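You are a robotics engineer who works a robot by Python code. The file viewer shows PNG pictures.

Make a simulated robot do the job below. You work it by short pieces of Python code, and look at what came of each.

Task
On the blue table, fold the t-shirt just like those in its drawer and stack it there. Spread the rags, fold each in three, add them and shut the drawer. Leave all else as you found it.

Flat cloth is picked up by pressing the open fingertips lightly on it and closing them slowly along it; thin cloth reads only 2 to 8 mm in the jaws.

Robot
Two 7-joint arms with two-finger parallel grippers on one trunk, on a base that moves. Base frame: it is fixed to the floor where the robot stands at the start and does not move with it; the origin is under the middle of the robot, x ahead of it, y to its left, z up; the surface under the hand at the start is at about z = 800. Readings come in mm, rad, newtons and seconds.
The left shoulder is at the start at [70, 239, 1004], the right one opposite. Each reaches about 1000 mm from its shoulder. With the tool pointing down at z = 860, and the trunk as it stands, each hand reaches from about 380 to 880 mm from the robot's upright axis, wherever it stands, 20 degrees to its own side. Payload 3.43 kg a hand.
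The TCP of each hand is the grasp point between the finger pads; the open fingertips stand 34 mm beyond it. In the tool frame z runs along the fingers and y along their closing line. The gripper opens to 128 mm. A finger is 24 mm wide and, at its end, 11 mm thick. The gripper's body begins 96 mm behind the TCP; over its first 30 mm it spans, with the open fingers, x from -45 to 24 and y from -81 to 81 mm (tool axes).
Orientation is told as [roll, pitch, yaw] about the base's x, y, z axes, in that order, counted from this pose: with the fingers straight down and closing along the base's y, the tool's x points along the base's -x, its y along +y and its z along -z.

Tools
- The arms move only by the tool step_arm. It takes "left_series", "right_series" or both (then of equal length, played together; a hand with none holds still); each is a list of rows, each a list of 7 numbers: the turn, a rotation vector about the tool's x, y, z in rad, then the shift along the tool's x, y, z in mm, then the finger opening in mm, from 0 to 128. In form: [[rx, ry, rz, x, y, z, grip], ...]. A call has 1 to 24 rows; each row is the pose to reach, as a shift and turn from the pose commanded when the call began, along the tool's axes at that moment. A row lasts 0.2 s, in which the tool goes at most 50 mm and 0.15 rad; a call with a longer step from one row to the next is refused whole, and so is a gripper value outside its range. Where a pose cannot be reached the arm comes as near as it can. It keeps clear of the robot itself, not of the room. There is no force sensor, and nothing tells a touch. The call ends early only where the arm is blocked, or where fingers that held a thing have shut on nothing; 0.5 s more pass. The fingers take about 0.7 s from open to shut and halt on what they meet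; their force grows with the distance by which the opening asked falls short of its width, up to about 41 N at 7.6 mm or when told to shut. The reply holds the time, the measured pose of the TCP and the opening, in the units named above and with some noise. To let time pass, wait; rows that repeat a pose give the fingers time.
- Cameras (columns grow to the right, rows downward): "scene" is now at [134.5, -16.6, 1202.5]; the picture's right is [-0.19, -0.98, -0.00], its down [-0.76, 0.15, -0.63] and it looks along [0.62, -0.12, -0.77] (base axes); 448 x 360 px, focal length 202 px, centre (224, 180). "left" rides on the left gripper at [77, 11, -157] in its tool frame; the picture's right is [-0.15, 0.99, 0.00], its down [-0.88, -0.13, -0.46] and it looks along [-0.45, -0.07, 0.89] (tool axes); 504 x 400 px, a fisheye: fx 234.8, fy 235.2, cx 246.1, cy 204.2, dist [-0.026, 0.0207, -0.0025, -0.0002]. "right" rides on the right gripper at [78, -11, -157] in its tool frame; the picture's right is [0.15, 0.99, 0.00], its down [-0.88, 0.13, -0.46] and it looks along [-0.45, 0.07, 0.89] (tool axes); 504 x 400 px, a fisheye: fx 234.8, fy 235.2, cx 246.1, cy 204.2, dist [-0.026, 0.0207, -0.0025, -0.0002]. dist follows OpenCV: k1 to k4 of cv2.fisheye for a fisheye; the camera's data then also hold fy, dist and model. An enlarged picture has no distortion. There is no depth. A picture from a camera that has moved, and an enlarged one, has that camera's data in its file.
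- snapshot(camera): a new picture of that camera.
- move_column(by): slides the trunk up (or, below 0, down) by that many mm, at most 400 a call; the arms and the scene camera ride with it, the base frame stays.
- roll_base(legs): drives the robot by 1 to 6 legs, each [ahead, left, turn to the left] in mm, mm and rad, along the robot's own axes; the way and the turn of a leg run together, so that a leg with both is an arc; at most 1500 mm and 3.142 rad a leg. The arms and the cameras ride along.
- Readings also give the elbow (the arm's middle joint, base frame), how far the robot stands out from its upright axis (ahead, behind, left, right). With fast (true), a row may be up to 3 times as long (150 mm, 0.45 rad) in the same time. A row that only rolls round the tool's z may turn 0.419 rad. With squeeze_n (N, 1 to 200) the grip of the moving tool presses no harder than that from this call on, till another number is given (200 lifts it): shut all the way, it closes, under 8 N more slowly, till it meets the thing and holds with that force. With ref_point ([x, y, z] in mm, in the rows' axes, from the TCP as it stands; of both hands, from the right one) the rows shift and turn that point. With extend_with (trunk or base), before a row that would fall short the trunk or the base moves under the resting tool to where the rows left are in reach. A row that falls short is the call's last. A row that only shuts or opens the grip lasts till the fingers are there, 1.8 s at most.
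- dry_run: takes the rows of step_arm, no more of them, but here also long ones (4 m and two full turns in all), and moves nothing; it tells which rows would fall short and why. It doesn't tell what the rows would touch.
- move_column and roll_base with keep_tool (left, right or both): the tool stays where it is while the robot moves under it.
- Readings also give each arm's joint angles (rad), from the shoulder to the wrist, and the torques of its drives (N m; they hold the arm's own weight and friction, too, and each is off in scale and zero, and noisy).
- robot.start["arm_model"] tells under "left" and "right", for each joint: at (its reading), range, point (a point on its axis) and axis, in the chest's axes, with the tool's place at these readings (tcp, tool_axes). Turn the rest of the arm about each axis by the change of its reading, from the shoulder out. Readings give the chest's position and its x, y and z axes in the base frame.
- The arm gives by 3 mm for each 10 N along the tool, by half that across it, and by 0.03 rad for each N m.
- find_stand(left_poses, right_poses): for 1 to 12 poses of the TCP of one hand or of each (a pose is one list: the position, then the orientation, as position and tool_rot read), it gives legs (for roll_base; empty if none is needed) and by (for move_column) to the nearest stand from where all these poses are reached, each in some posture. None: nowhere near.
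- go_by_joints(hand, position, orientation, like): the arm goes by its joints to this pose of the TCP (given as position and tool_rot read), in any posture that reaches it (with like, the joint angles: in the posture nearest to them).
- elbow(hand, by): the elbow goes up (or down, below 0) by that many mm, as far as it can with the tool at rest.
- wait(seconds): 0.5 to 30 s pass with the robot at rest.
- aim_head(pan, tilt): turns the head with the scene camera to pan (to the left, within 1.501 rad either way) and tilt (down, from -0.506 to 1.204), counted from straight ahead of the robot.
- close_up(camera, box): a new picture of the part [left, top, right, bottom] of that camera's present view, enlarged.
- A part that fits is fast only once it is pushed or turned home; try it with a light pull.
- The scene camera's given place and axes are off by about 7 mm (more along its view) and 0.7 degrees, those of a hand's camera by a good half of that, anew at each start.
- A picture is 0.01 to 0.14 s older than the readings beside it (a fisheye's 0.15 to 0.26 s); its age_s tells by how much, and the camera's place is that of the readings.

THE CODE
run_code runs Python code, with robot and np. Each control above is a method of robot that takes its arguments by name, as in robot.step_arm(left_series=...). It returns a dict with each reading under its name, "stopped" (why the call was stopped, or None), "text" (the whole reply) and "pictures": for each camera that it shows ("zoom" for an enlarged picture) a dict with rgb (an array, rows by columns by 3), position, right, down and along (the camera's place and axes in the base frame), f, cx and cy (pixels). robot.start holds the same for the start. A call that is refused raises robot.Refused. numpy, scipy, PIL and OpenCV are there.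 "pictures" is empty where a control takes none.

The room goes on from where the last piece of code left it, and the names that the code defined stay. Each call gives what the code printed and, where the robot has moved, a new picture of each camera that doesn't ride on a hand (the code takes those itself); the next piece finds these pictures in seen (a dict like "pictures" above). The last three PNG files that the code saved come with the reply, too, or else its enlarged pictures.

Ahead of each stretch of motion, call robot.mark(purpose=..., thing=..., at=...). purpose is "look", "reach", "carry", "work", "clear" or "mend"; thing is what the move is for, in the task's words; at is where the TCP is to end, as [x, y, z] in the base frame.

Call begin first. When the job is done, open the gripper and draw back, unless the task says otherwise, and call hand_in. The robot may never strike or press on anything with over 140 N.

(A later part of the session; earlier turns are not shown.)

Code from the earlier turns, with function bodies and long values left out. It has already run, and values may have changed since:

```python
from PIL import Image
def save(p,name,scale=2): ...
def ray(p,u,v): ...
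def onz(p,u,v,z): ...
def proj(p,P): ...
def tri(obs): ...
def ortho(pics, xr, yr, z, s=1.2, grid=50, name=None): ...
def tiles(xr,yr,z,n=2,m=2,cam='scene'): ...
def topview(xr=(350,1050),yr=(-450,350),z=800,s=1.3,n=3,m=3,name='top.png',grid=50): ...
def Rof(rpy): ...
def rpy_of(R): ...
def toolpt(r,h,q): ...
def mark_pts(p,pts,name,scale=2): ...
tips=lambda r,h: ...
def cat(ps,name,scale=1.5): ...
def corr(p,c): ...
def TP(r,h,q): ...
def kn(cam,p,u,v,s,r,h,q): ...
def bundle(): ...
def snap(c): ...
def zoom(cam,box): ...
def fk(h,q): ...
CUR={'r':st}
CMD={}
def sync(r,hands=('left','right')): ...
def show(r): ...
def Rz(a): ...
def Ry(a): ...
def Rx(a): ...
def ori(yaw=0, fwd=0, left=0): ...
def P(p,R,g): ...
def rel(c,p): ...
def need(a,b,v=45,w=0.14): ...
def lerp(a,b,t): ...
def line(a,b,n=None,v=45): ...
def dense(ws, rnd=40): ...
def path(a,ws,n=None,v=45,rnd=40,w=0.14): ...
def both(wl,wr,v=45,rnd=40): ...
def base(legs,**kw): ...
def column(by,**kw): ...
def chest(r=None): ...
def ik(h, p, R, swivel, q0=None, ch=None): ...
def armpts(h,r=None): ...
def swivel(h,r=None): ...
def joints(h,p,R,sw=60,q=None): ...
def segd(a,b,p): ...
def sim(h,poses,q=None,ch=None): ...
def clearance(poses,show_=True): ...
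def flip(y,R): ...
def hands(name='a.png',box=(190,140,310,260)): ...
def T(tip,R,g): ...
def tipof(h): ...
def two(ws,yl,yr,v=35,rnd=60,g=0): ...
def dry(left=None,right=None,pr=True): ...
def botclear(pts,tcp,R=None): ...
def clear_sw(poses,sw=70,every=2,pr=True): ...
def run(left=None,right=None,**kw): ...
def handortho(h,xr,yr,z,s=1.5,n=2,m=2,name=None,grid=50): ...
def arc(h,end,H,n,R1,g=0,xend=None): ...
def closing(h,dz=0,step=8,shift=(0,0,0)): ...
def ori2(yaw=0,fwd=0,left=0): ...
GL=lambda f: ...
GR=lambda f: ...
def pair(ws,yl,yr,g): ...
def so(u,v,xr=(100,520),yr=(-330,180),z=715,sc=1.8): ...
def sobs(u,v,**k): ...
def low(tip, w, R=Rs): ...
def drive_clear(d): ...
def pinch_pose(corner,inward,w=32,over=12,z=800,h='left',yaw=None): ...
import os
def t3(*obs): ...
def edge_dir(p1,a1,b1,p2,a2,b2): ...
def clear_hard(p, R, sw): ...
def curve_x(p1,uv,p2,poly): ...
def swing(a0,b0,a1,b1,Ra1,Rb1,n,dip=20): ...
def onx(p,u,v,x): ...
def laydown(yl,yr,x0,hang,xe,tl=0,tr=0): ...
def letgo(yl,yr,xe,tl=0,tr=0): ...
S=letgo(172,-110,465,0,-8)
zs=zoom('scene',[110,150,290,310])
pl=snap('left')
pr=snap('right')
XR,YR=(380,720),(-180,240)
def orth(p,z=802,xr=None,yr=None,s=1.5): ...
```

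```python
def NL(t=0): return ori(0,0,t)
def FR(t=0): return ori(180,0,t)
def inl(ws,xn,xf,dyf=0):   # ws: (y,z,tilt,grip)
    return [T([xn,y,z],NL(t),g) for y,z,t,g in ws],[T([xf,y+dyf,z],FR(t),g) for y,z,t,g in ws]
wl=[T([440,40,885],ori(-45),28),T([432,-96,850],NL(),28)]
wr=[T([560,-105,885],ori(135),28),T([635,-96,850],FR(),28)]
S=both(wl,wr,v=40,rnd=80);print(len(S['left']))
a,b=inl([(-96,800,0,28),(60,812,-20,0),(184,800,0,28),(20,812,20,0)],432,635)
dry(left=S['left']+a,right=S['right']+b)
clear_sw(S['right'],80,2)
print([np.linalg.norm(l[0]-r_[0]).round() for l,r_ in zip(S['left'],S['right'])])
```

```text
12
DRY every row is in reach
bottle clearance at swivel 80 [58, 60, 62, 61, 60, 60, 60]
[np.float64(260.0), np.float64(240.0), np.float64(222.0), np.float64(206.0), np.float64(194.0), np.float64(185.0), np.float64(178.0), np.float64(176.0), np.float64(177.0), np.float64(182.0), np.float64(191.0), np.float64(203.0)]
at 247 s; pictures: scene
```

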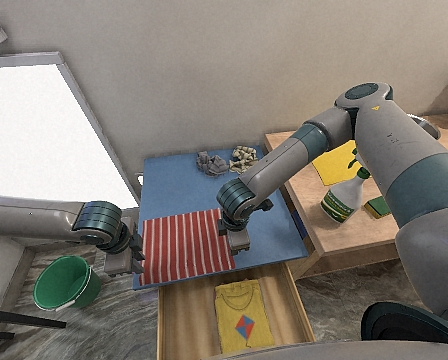

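```python
wl=[T([440,50,885],ori(-45),28),T([432,-96,832],NL(),28)]
wr=[T([590,-105,885],ori(130),28),T([635,-96,832],FR(),28)]
S=both(wl,wr,v=40,rnd=80)
robot.mark(purpose='reach',thing='right edge of the red rag',at=[432,-96,834])
r=run(**S)
def look2(xr=None,yr=None,z=802,s=2,box=(150,90,350,290)):
    a=zoom('left',box);b=zoom('right',box);cat([a,b],'h.png',1.6)
    pl=snap('left');pr=snap('right');o=[orth(p,z,xr,yr,s) for p in (pl,pr)];os.remove('_o.png');cat(o,'o.png',1);return a,b
a,b=look2((390,700),(-160,240))
```

```text
t 250.6 stopped None base [70.7, -21.2, 0.003] chest z 1327.4
  left [431.5, -97.1, 867.4] [0.0, -0.002, -0.003] w 26.4 elb [504.0, 232.0, 1099.0] q [1.02, 0.1, -1.68, 1.98, 1.0, -1.64, 1.88] dev [-0.5, -1.1, 1.4]
  right [635.2, -95.3, 867.2] [-0.002, -0.004, -3.14] w 28.8 elb [558.0, -366.0, 1295.0] q [1.53, 0.32, -2.15, 1.69, 1.45, -0.99, -1.72] dev [0.2, 0.7, 1.2]
  swivel 109 64 bottle 120
at 251 s; pictures: scene, h.png, o.png
```

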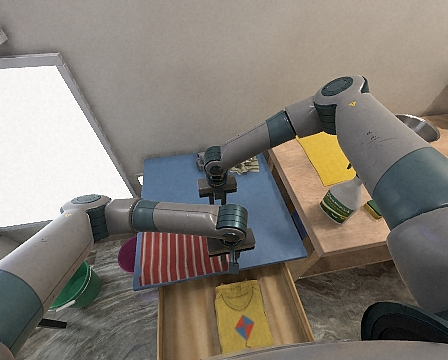

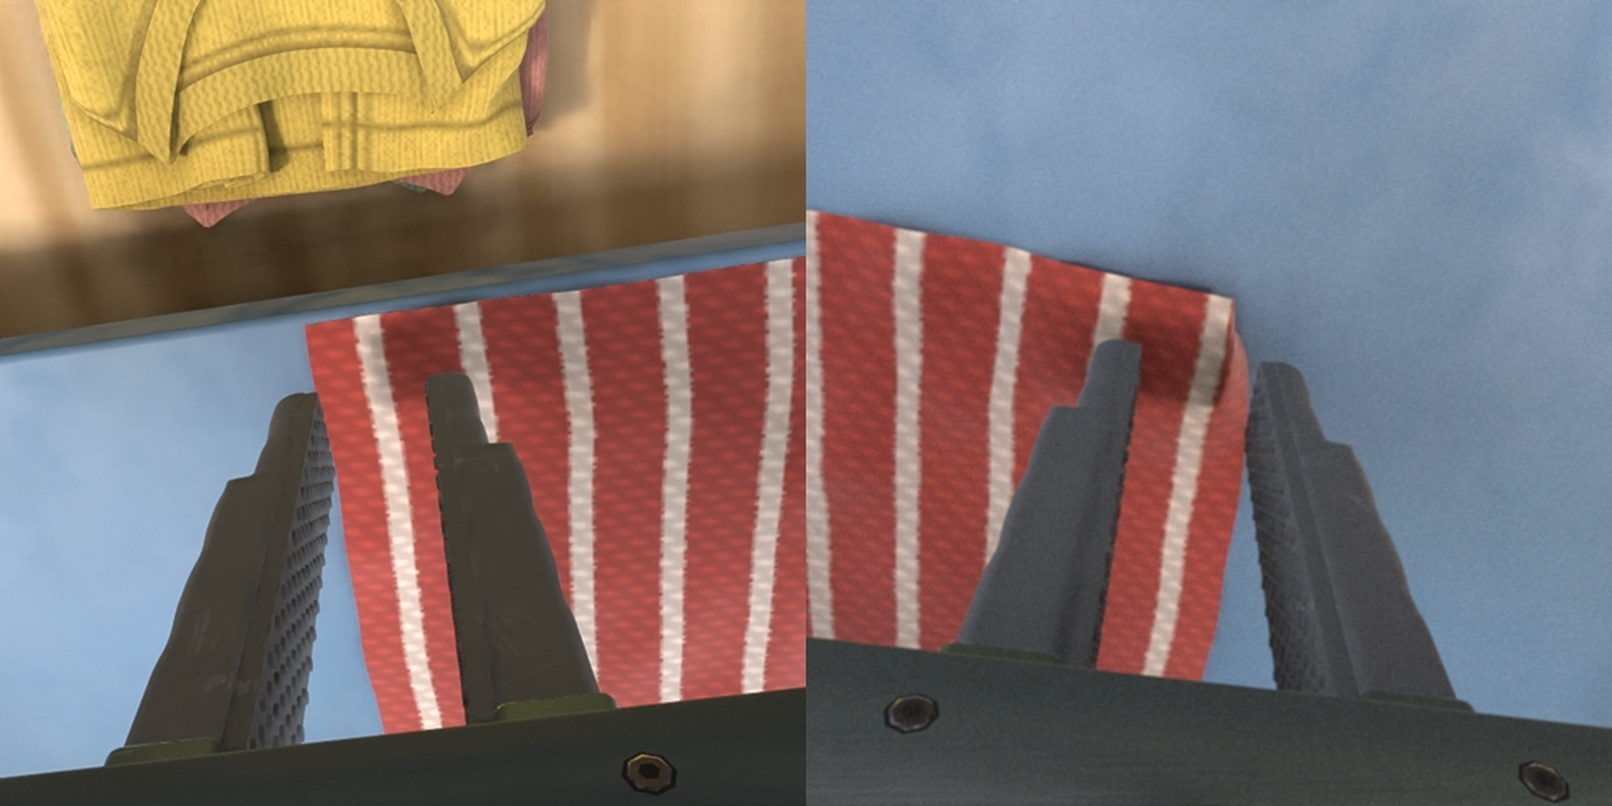

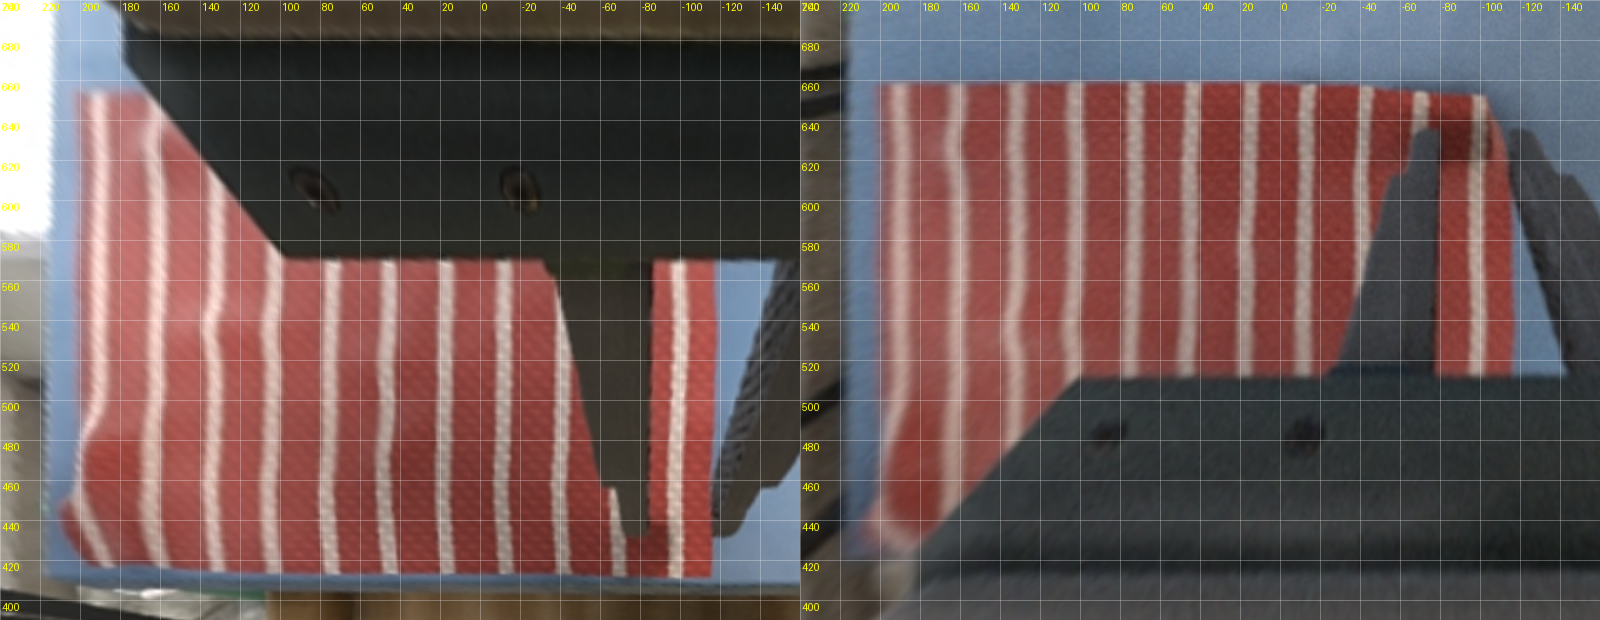

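```python
robot.mark(purpose='reach',thing='right edge of the red rag',at=[432,-95,834])
def pinch_in(xn,yn,xf,yf,sgn,w=28,z=799.5,shift=12,step=7):
    # descend, then close while shifting by sgn*shift in y
    out={}
    for h,x,y,R in (('left',xn,yn,NL()),('right',xf,yf,FR())):
        s=line(CMD[h],T([x,y,z+10],R,w),1)+[T([x,y,z],R,w),T([x,y,z],R,w)]
        n=int(np.ceil(w/step));s+=[T([x,y+sgn*shift*min(1,(i+1.5)/n),z],R,w*(1-(i+1)/n)) for i in range(n)];s+=[s[-1]]
        out[h]=s
    return out
r=run(**pinch_in(433,-94,627,-95,+1))
hands('h.png',(180,130,320,270))
```

```text
t 252.3 stopped None base [70.7, -21.2, 0.003] chest z 1327.4
  left [432.7, -83.8, 835.9] [0.0, -0.002, -0.003] w 1.9 elb [494.0, 248.0, 1084.0] q [0.98, 0.14, -1.71, 1.95, 0.94, -1.6, 1.84] dev [-0.3, -1.8, 2.4]
  right [626.5, -83.0, 835.3] [0.0, -0.009, -3.138] w 1.9 elb [558.1, -351.0, 1268.0] q [1.47, 0.28, -2.16, 1.64, 1.41, -0.97, -1.7] dev [-0.5, 0.0, 1.8]
  swivel 109 65 bottle 110
at 252 s; pictures: scene, h.png
```

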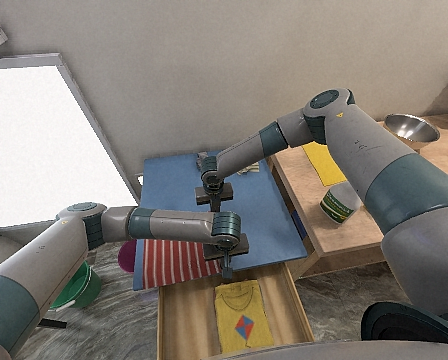

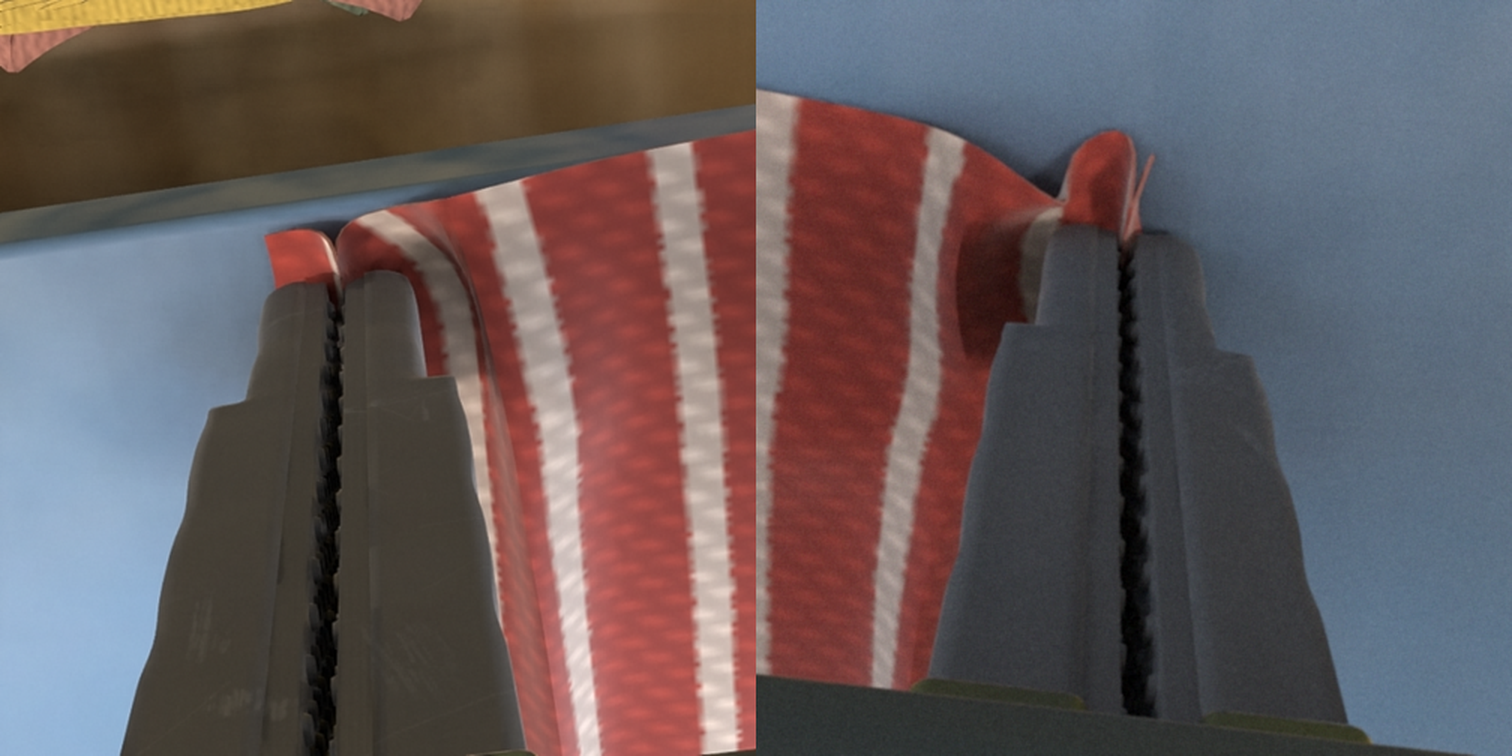

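```python
robot.mark(purpose='work',thing='fold the red rag in three',at=[433,72,846])
L=arc('left',[433,60,814],62,10,NL(-22));R_=arc('right',[627,60,814],62,10,FR(-22))
r=run(left=L,right=R_)
a,b=look2((390,700),(-60,240),z=805)
```

```text
t 255.9 stopped None base [70.7, -21.2, 0.003] chest z 1326.5
  left [432.6, 72.0, 846.1] [-0.387, -0.002, 0.002] w 1.9 elb [396.1, 493.0, 1114.0] q [0.88, 0.76, -1.63, 2.27, 0.85, -1.11, 1.55] dev [-0.4, -0.7, 0.6]
  right [626.6, 73.7, 846.1] [0.38, -0.005, 3.14] w 1.9 elb [539.0, -127.0, 1226.0] q [1.36, -0.24, -2.07, 1.1, 1.52, -1.45, -1.73] dev [-0.4, 1.0, 0.6]
  swivel 96 72 bottle 287
at 256 s; pictures: scene, h.png, o.png
```

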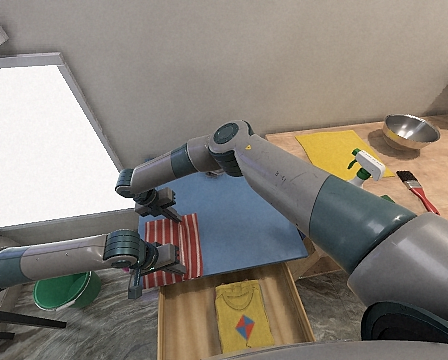

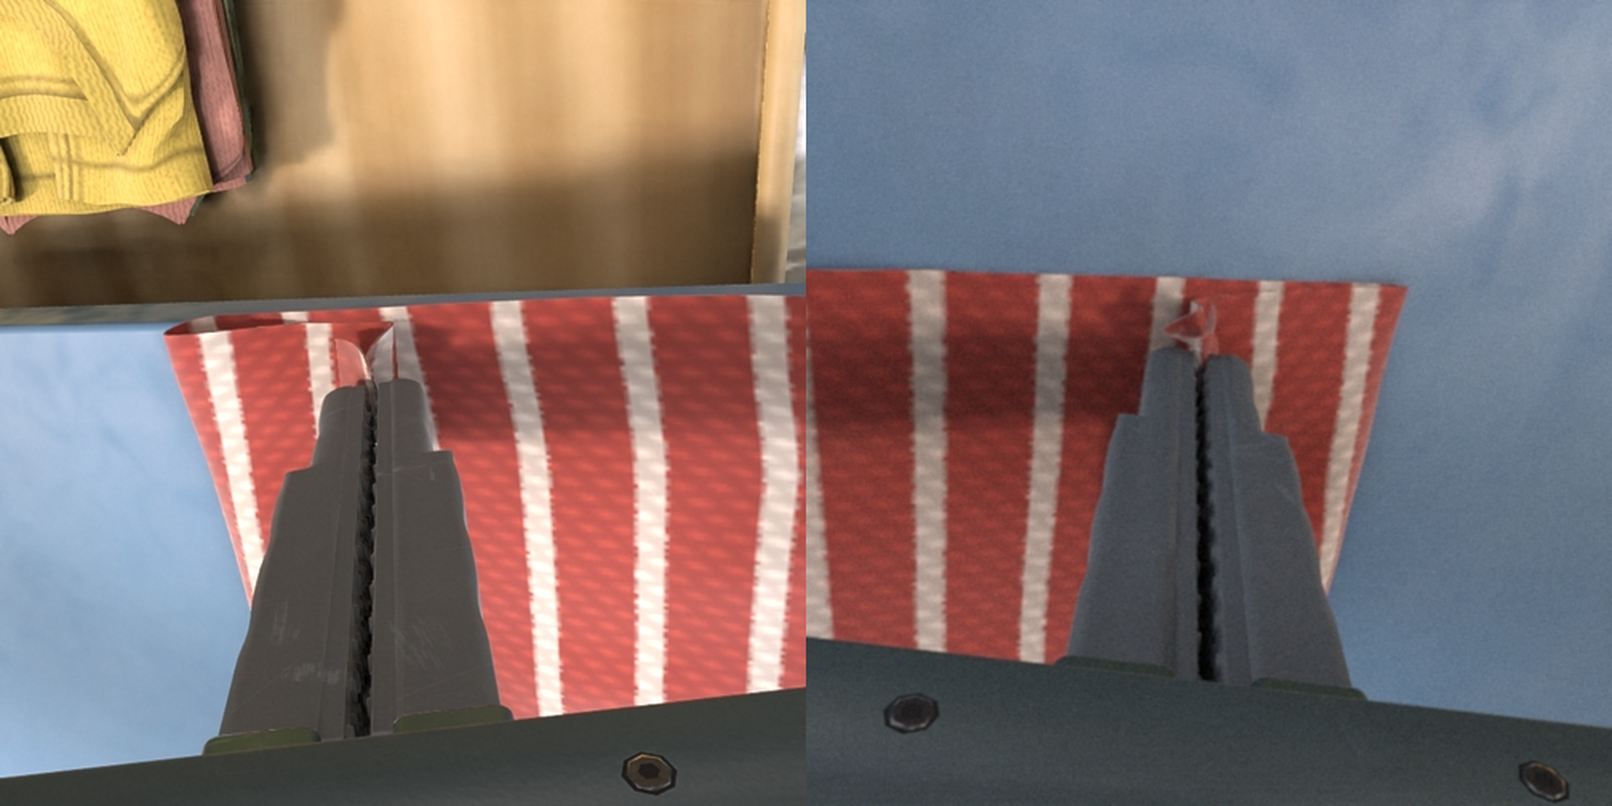

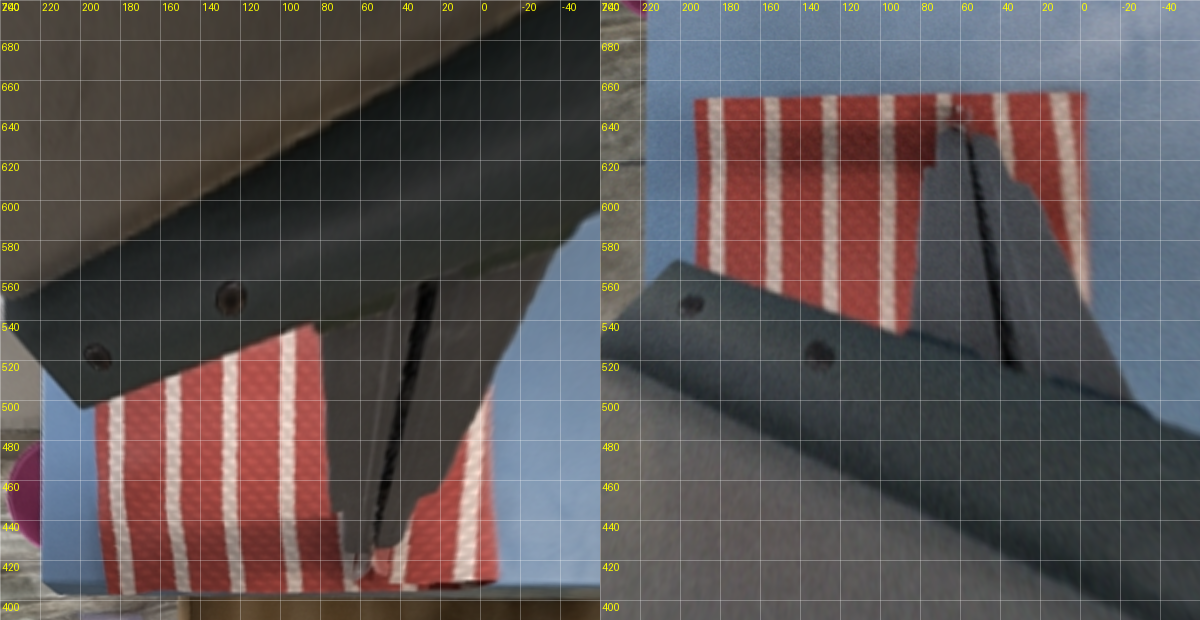

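```python
a_,b_=inl([(45,828,-20,0),(14,828,-18,0),(27,814,-22,0)],434,628)
S=both(a_,b_,v=16,rnd=12);print(len(S['left']))
robot.mark(purpose='work',thing='fold the red rag in three',at=list(a_[-1][0]))
r=run(**S)
a,b=look2((390,700),(-60,240),z=804)
```

```text
5
t 257.4 stopped None base [70.7, -21.1, 0.003] chest z 1326.6
  left [433.0, 38.8, 846.8] [-0.387, -0.002, 0.002] w 1.9 elb [412.0, 462.0, 1098.0] q [0.87, 0.67, -1.62, 2.25, 0.83, -1.16, 1.6] dev [-1.0, -0.9, 1.3]
  right [627.1, 41.1, 847.2] [0.375, -0.007, -3.142] w 1.9 elb [550.0, -162.0, 1231.0] q [1.38, -0.16, -2.07, 1.21, 1.5, -1.44, -1.7] dev [-0.9, 1.4, 1.7]
  swivel 100 72 bottle 258
at 258 s; pictures: scene, h.png, o.png
```

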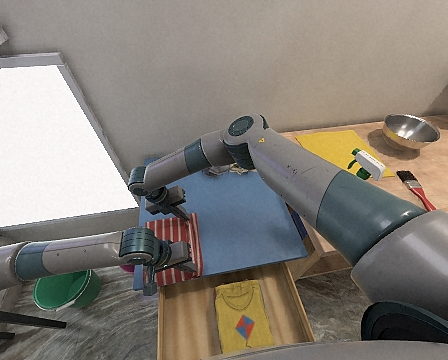

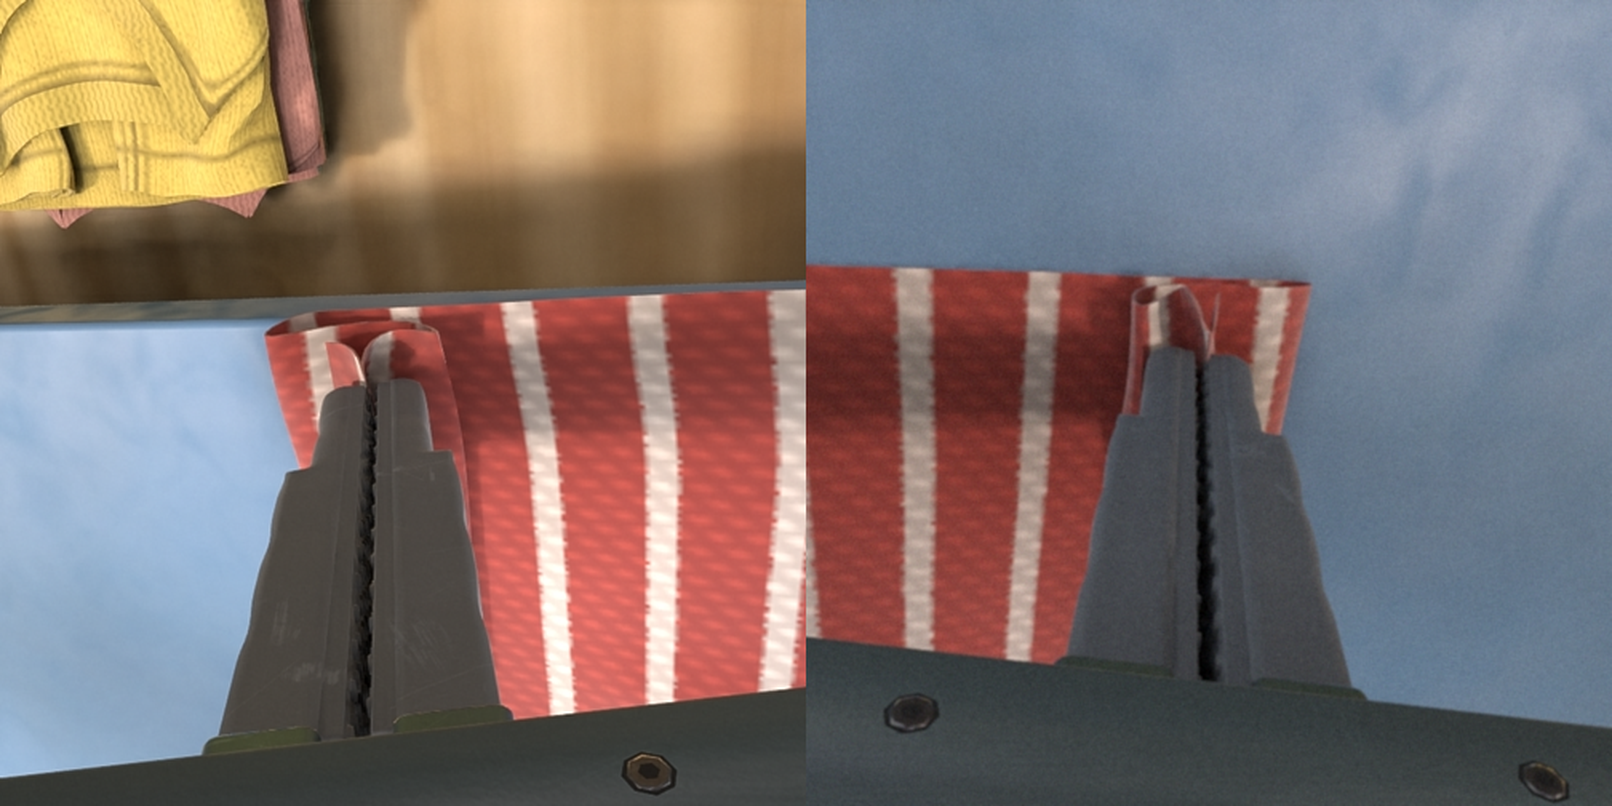

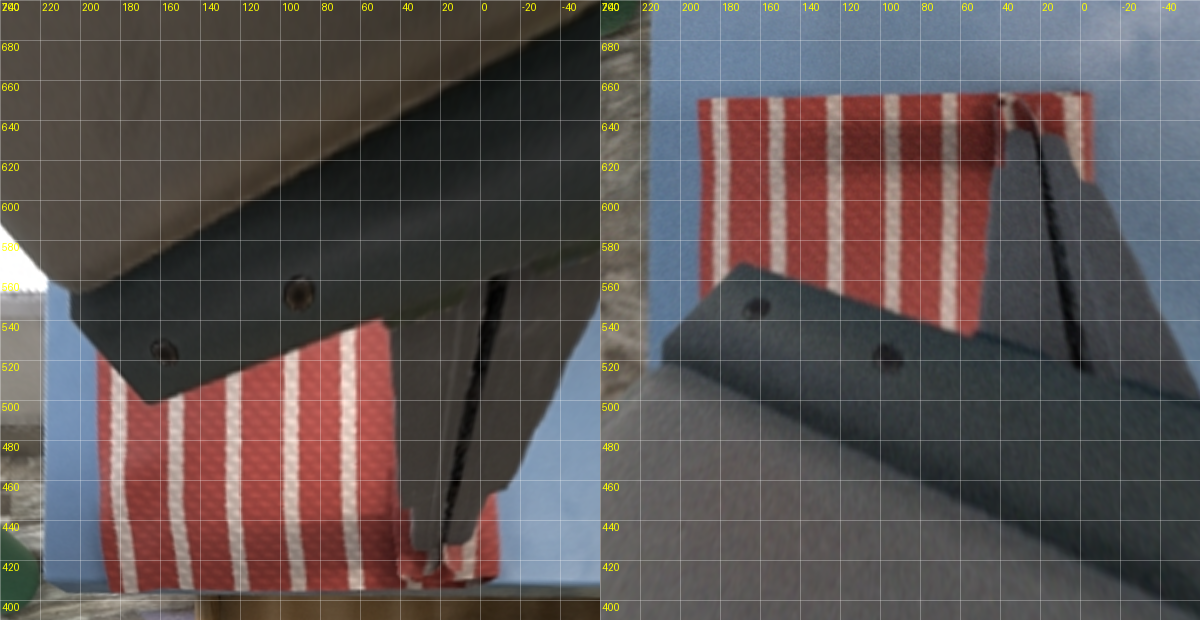

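```python
a_,b_=inl([(22,850,-15,0),(-10,885,-5,0),(-62,860,0,0),(-66,846,0,0),(-25,866,-6,0),(8,848,-15,0),(22,814,-22,0)],435,629)
S=both(a_,b_,v=24,rnd=20);print(len(S['left']))
robot.mark(purpose='mend',thing='first fold of the red rag',at=list(a_[-1][0]))
r=run(**S)
a,b=look2((390,700),(-60,240),z=804)
```

```text
12
t 260.8 stopped None base [70.7, -21.2, 0.003] chest z 1327.2
  left [434.4, 33.3, 846.7] [-0.386, -0.005, 0.002] w 1.9 elb [417.0, 457.0, 1100.0] q [0.89, 0.66, -1.64, 2.24, 0.82, -1.16, 1.61] dev [-0.6, -1.4, 1.2]
  right [628.5, 36.2, 846.2] [0.382, -0.002, -3.142] w 1.9 elb [551.0, -164.0, 1232.0] q [1.38, -0.16, -2.07, 1.22, 1.49, -1.44, -1.7] dev [-0.5, 1.5, 0.7]
  swivel 100 72 bottle 256
at 261 s; pictures: scene, h.png, o.png
```

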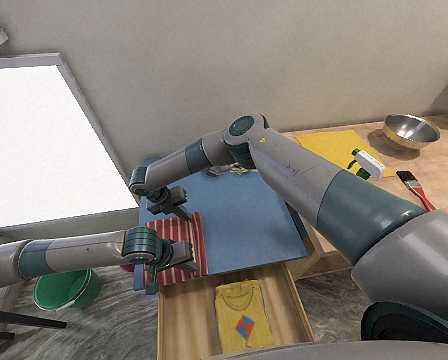

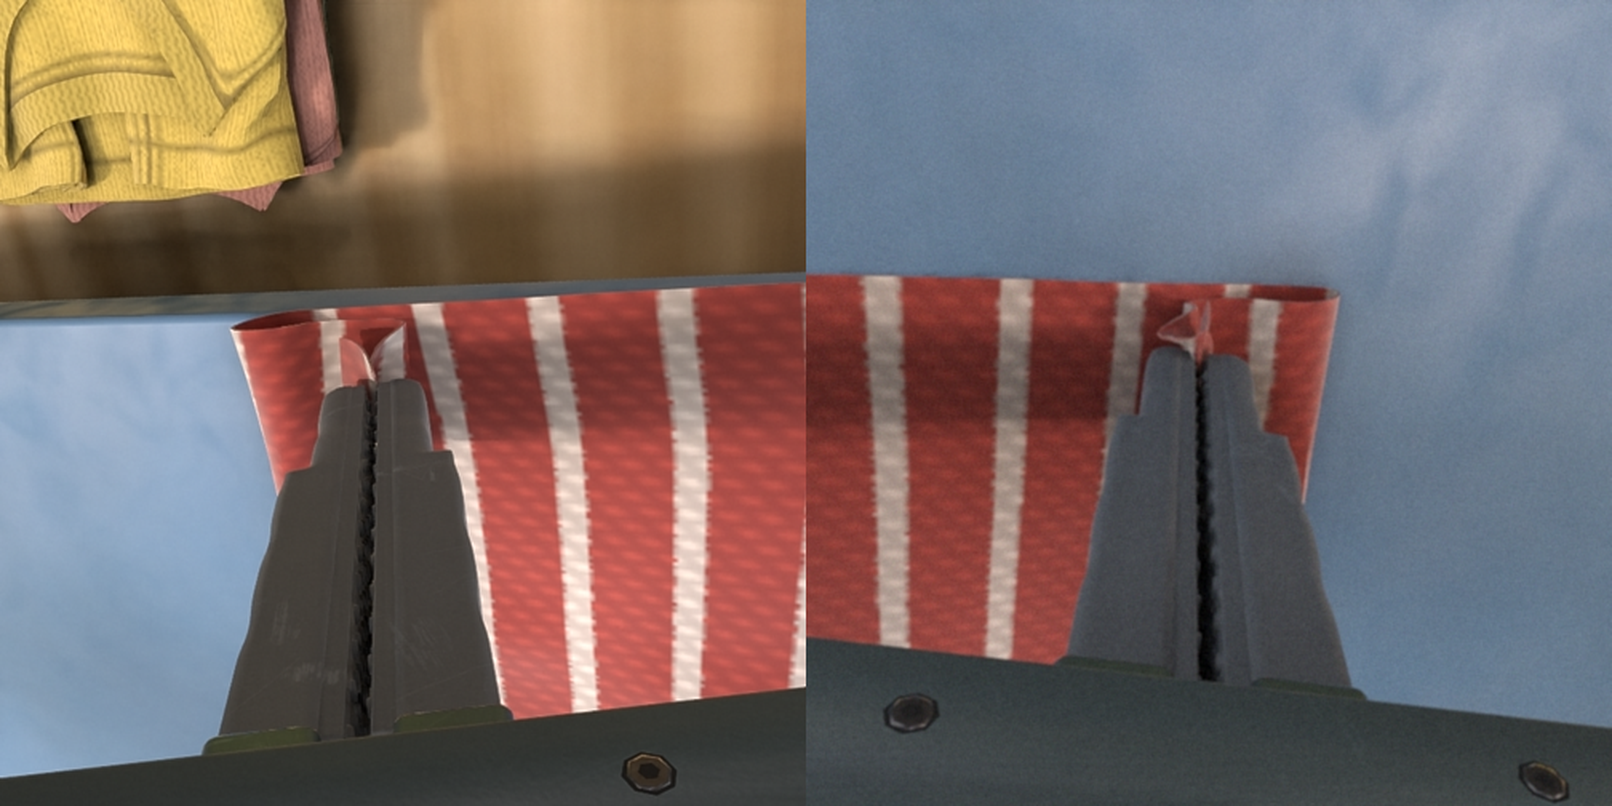

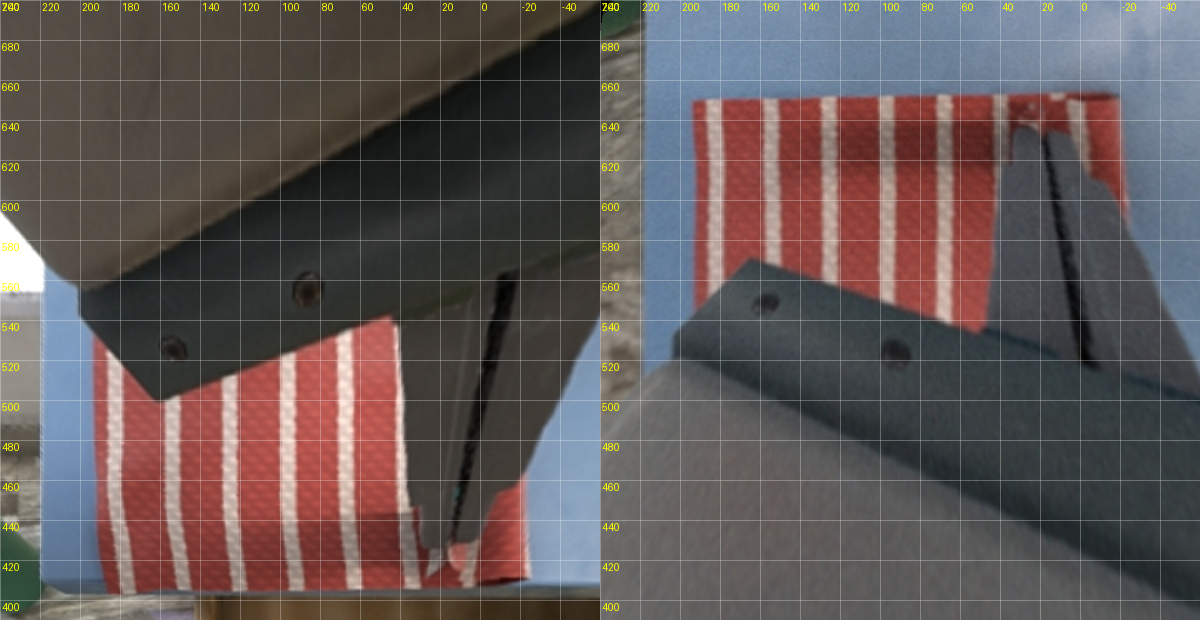

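```python
def skim(y0,sg,xn,xf,z,L=70):
    t=-22*sg
    return inl([(y0+sg*5,z+5,t*.8,12),(y0+sg*13,z+3,t*.55,22),(y0+sg*30,z+1,t*.3,24),(y0+sg*50,z,t*.15,24),(y0+sg*L,z,0,24),(y0+sg*(L+18),z+6,0,26)],xn,xf)
a_,b_=skim(22,1,435,629,809)
a2,b2=inl([(140,828,0,28),(171,834,0,28)],430,629)
robot.mark(purpose='clear',thing='first fold of the red rag',at=list(a2[-1][0]))
r=run(left=a_+a2,right=b_+b2)
a,b=look2((390,700),(-60,240),z=804)
```

```text
t 263.6 stopped None base [70.7, -21.2, 0.003] chest z 1326.8
  left [429.4, 170.7, 868.8] [-0.004, -0.002, 0.002] w 26.4 elb [414.0, 504.0, 1156.0] q [1.02, 0.8, -1.71, 2.36, 0.92, -1.48, 1.62] dev [-0.6, -0.3, 0.8]
  right [628.6, 172.4, 869.7] [0.0, -0.002, -3.138] w 27.9 elb [542.0, -136.0, 1225.0] q [1.35, -0.22, -1.9, 1.14, 1.48, -1.22, -1.74] dev [-0.4, 1.4, 1.7]
  swivel 91 82 bottle 279
at 264 s; pictures: scene, h.png, o.png
```

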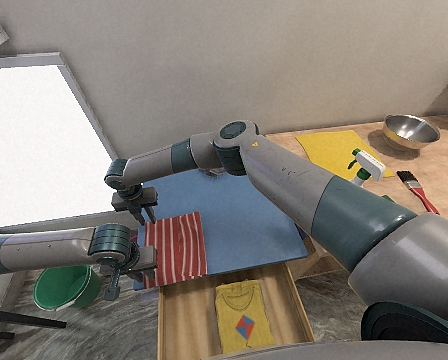

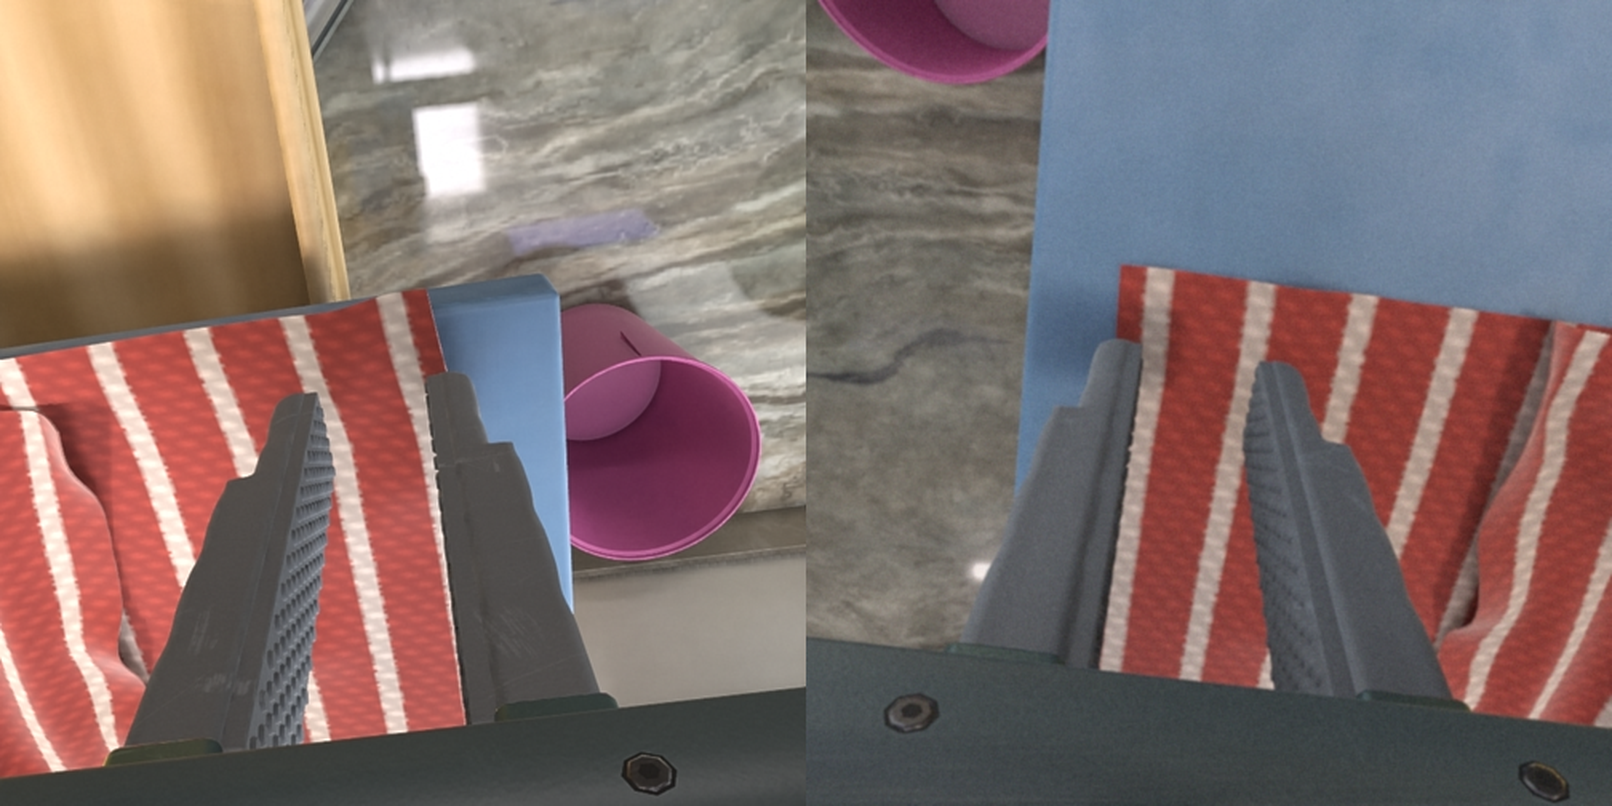

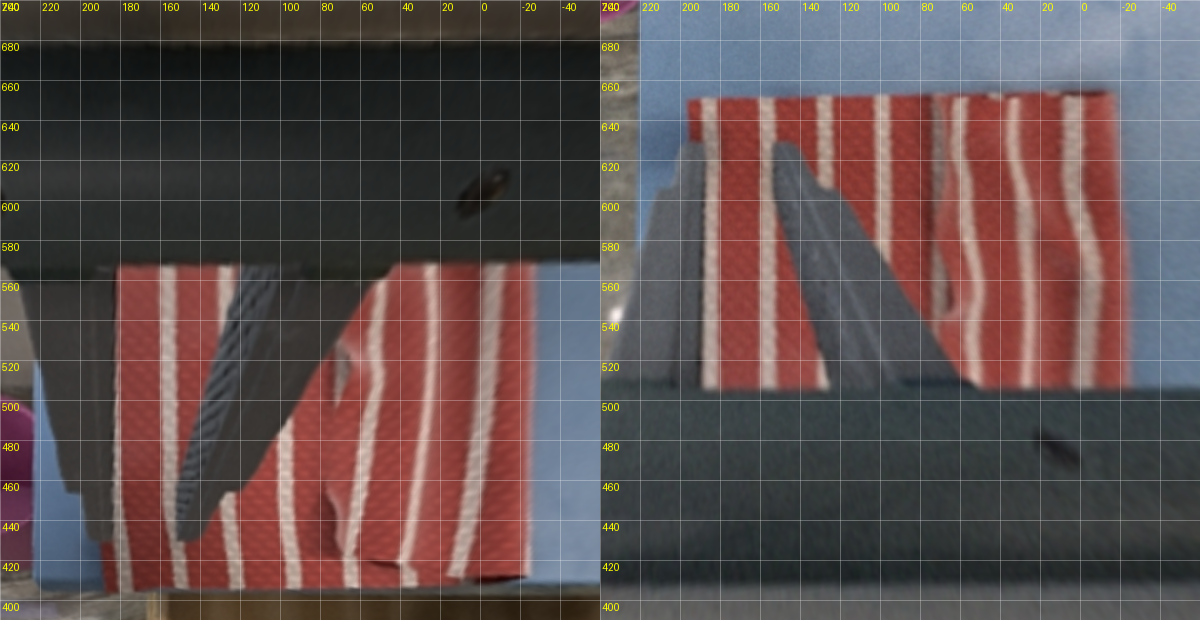

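```python
zs=zoom('scene',[140,205,225,290]);save(zs,'zs.png',2)
a=zoom('left',[80,160,210,290]);b=zoom('right',[290,150,420,280]);cat([a,b],'h.png',1.8)
```

```text
at 264 s; pictures: zs.png, h.png
```

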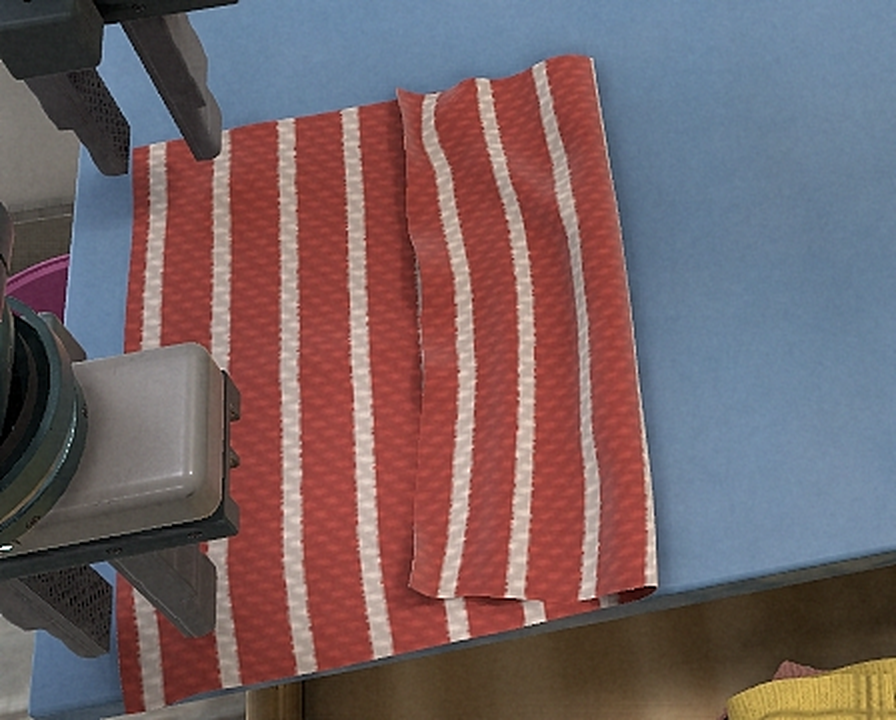

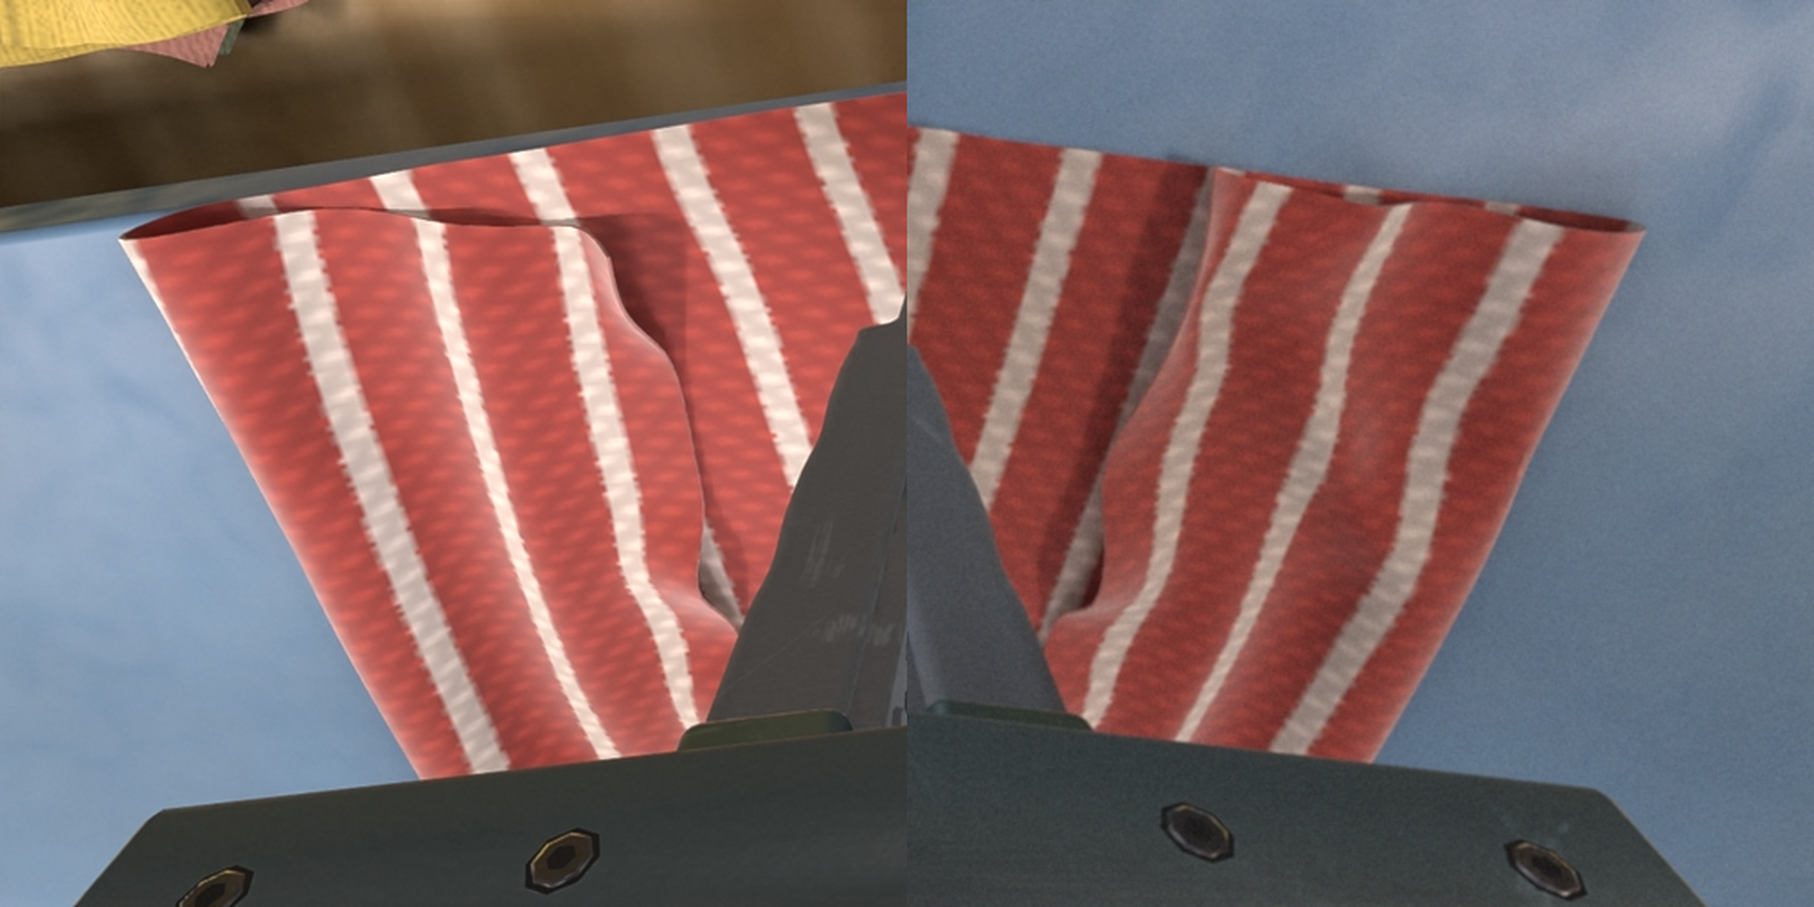

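```python
robot.mark(purpose='reach',thing='left edge of the red rag',at=[430,168,834])
r=run(**pinch_in(429,168,627,174,-1,shift=14),quiet=True)
print(r['left_grip_width'],r['right_grip_width'])
hands('p.png',(180,130,320,270))
if min(r['left_grip_width'],r['right_grip_width'])>0.9:
    robot.mark(purpose='work',thing='fold the red rag in three',at=[429,40,848])
    r=run(left=arc('left',[429,52,817],62,9,NL(22)),right=arc('right',[627,54,817],62,9,FR(22)))
    a,b=look2((390,700),(-60,240),z=806)
```

```text
1.6 0.0
at 266 s; pictures: scene, p.png
```

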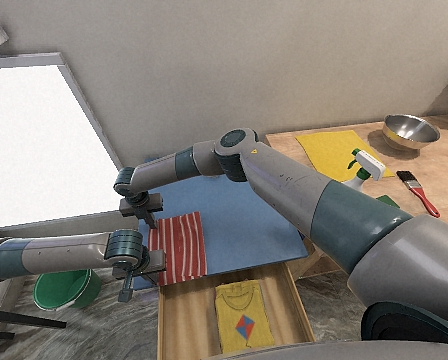

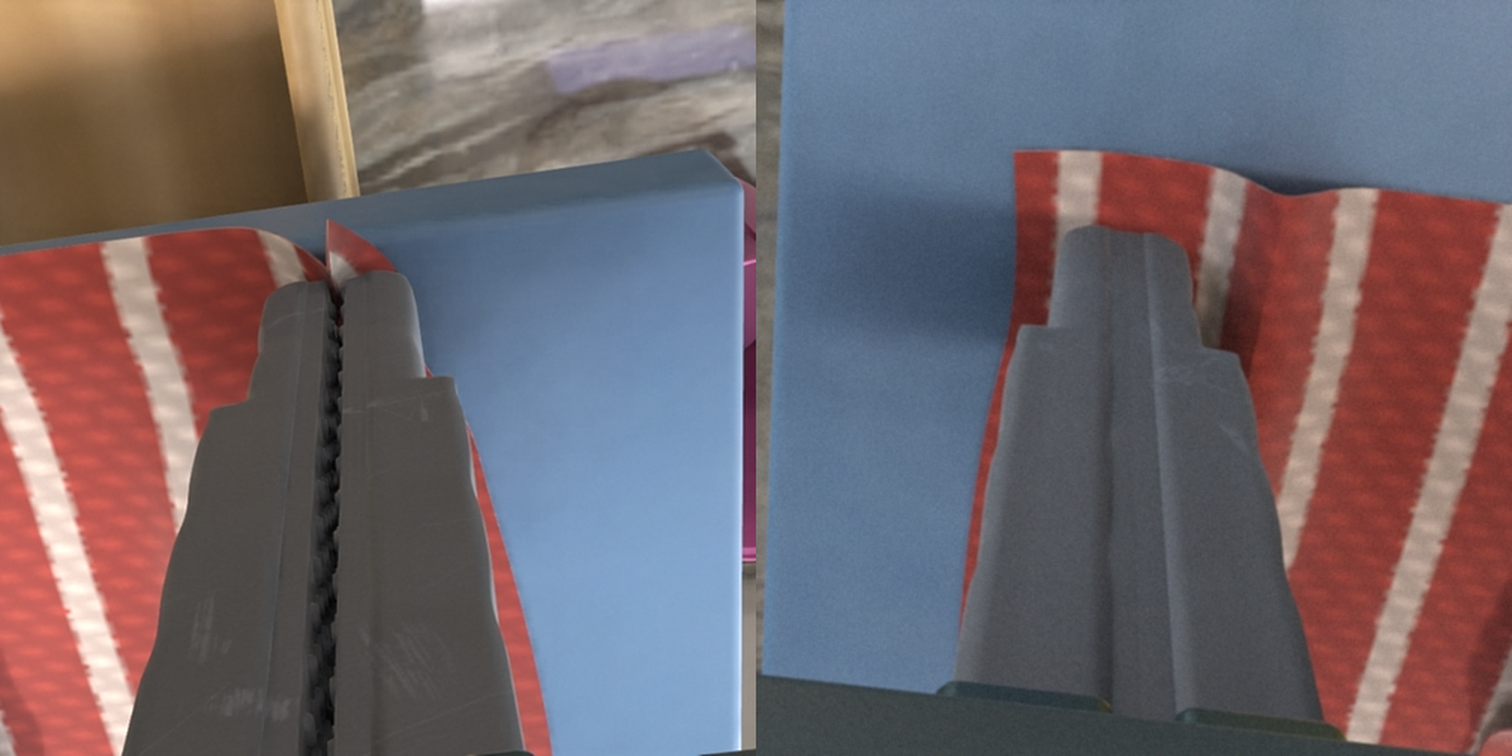

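```python
show(CUR['r'])
robot.mark(purpose='mend',thing='left edge of the red rag',at=[627,152,833])
s=[T([627,160,809],FR(),8),T([627,156,811],FR(),36),T([627,154,808],FR(),36),T([627,154,798.3],FR(),36),T([627,154,798.3],FR(),36)]
s+=[T([627,154-2*min(i+1,2),798.3],FR(),g) for i,g in enumerate((30,24,18,12,6,0,0))]
r=run(right=s)
hands('p.png',(180,130,320,270))
```

```text
t 265.8 stopped None base [70.7, -21.2, 0.003] chest z 1326.6
  left [428.5, 154.1, 835.8] [-0.002, -0.002, 0.0] w 1.6 elb [416.0, 486.0, 1132.0] q [0.97, 0.74, -1.73, 2.29, 0.86, -1.46, 1.62] dev [-0.5, 0.1, 2.3]
  right [626.2, 162.1, 835.2] [0.0, -0.005, -3.138] w 0.0 elb [537.0, -138.0, 1207.0] q [1.3, -0.21, -1.95, 1.11, 1.47, -1.17, -1.75] dev [-0.8, 2.1, 1.7]
t 268.8 stopped None base [70.7, -21.2, 0.003] chest z 1326.7
  left [428.5, 153.8, 835.8] [-0.002, -0.002, 0.0] w 1.6 elb [416.0, 486.0, 1132.0] q [0.97, 0.74, -1.73, 2.28, 0.86, -1.46, 1.62] dev [-0.5, -0.2, 2.3]
  right [626.3, 150.4, 835.7] [-0.002, -0.002, -3.136] w 0.0 elb [541.0, -151.0, 1207.0] q [1.31, -0.18, -1.94, 1.15, 1.45, -1.17, -1.74] dev [-0.7, 0.4, 3.4]
  swivel 92 81 bottle 262
at 269 s; pictures: scene, p.png
```

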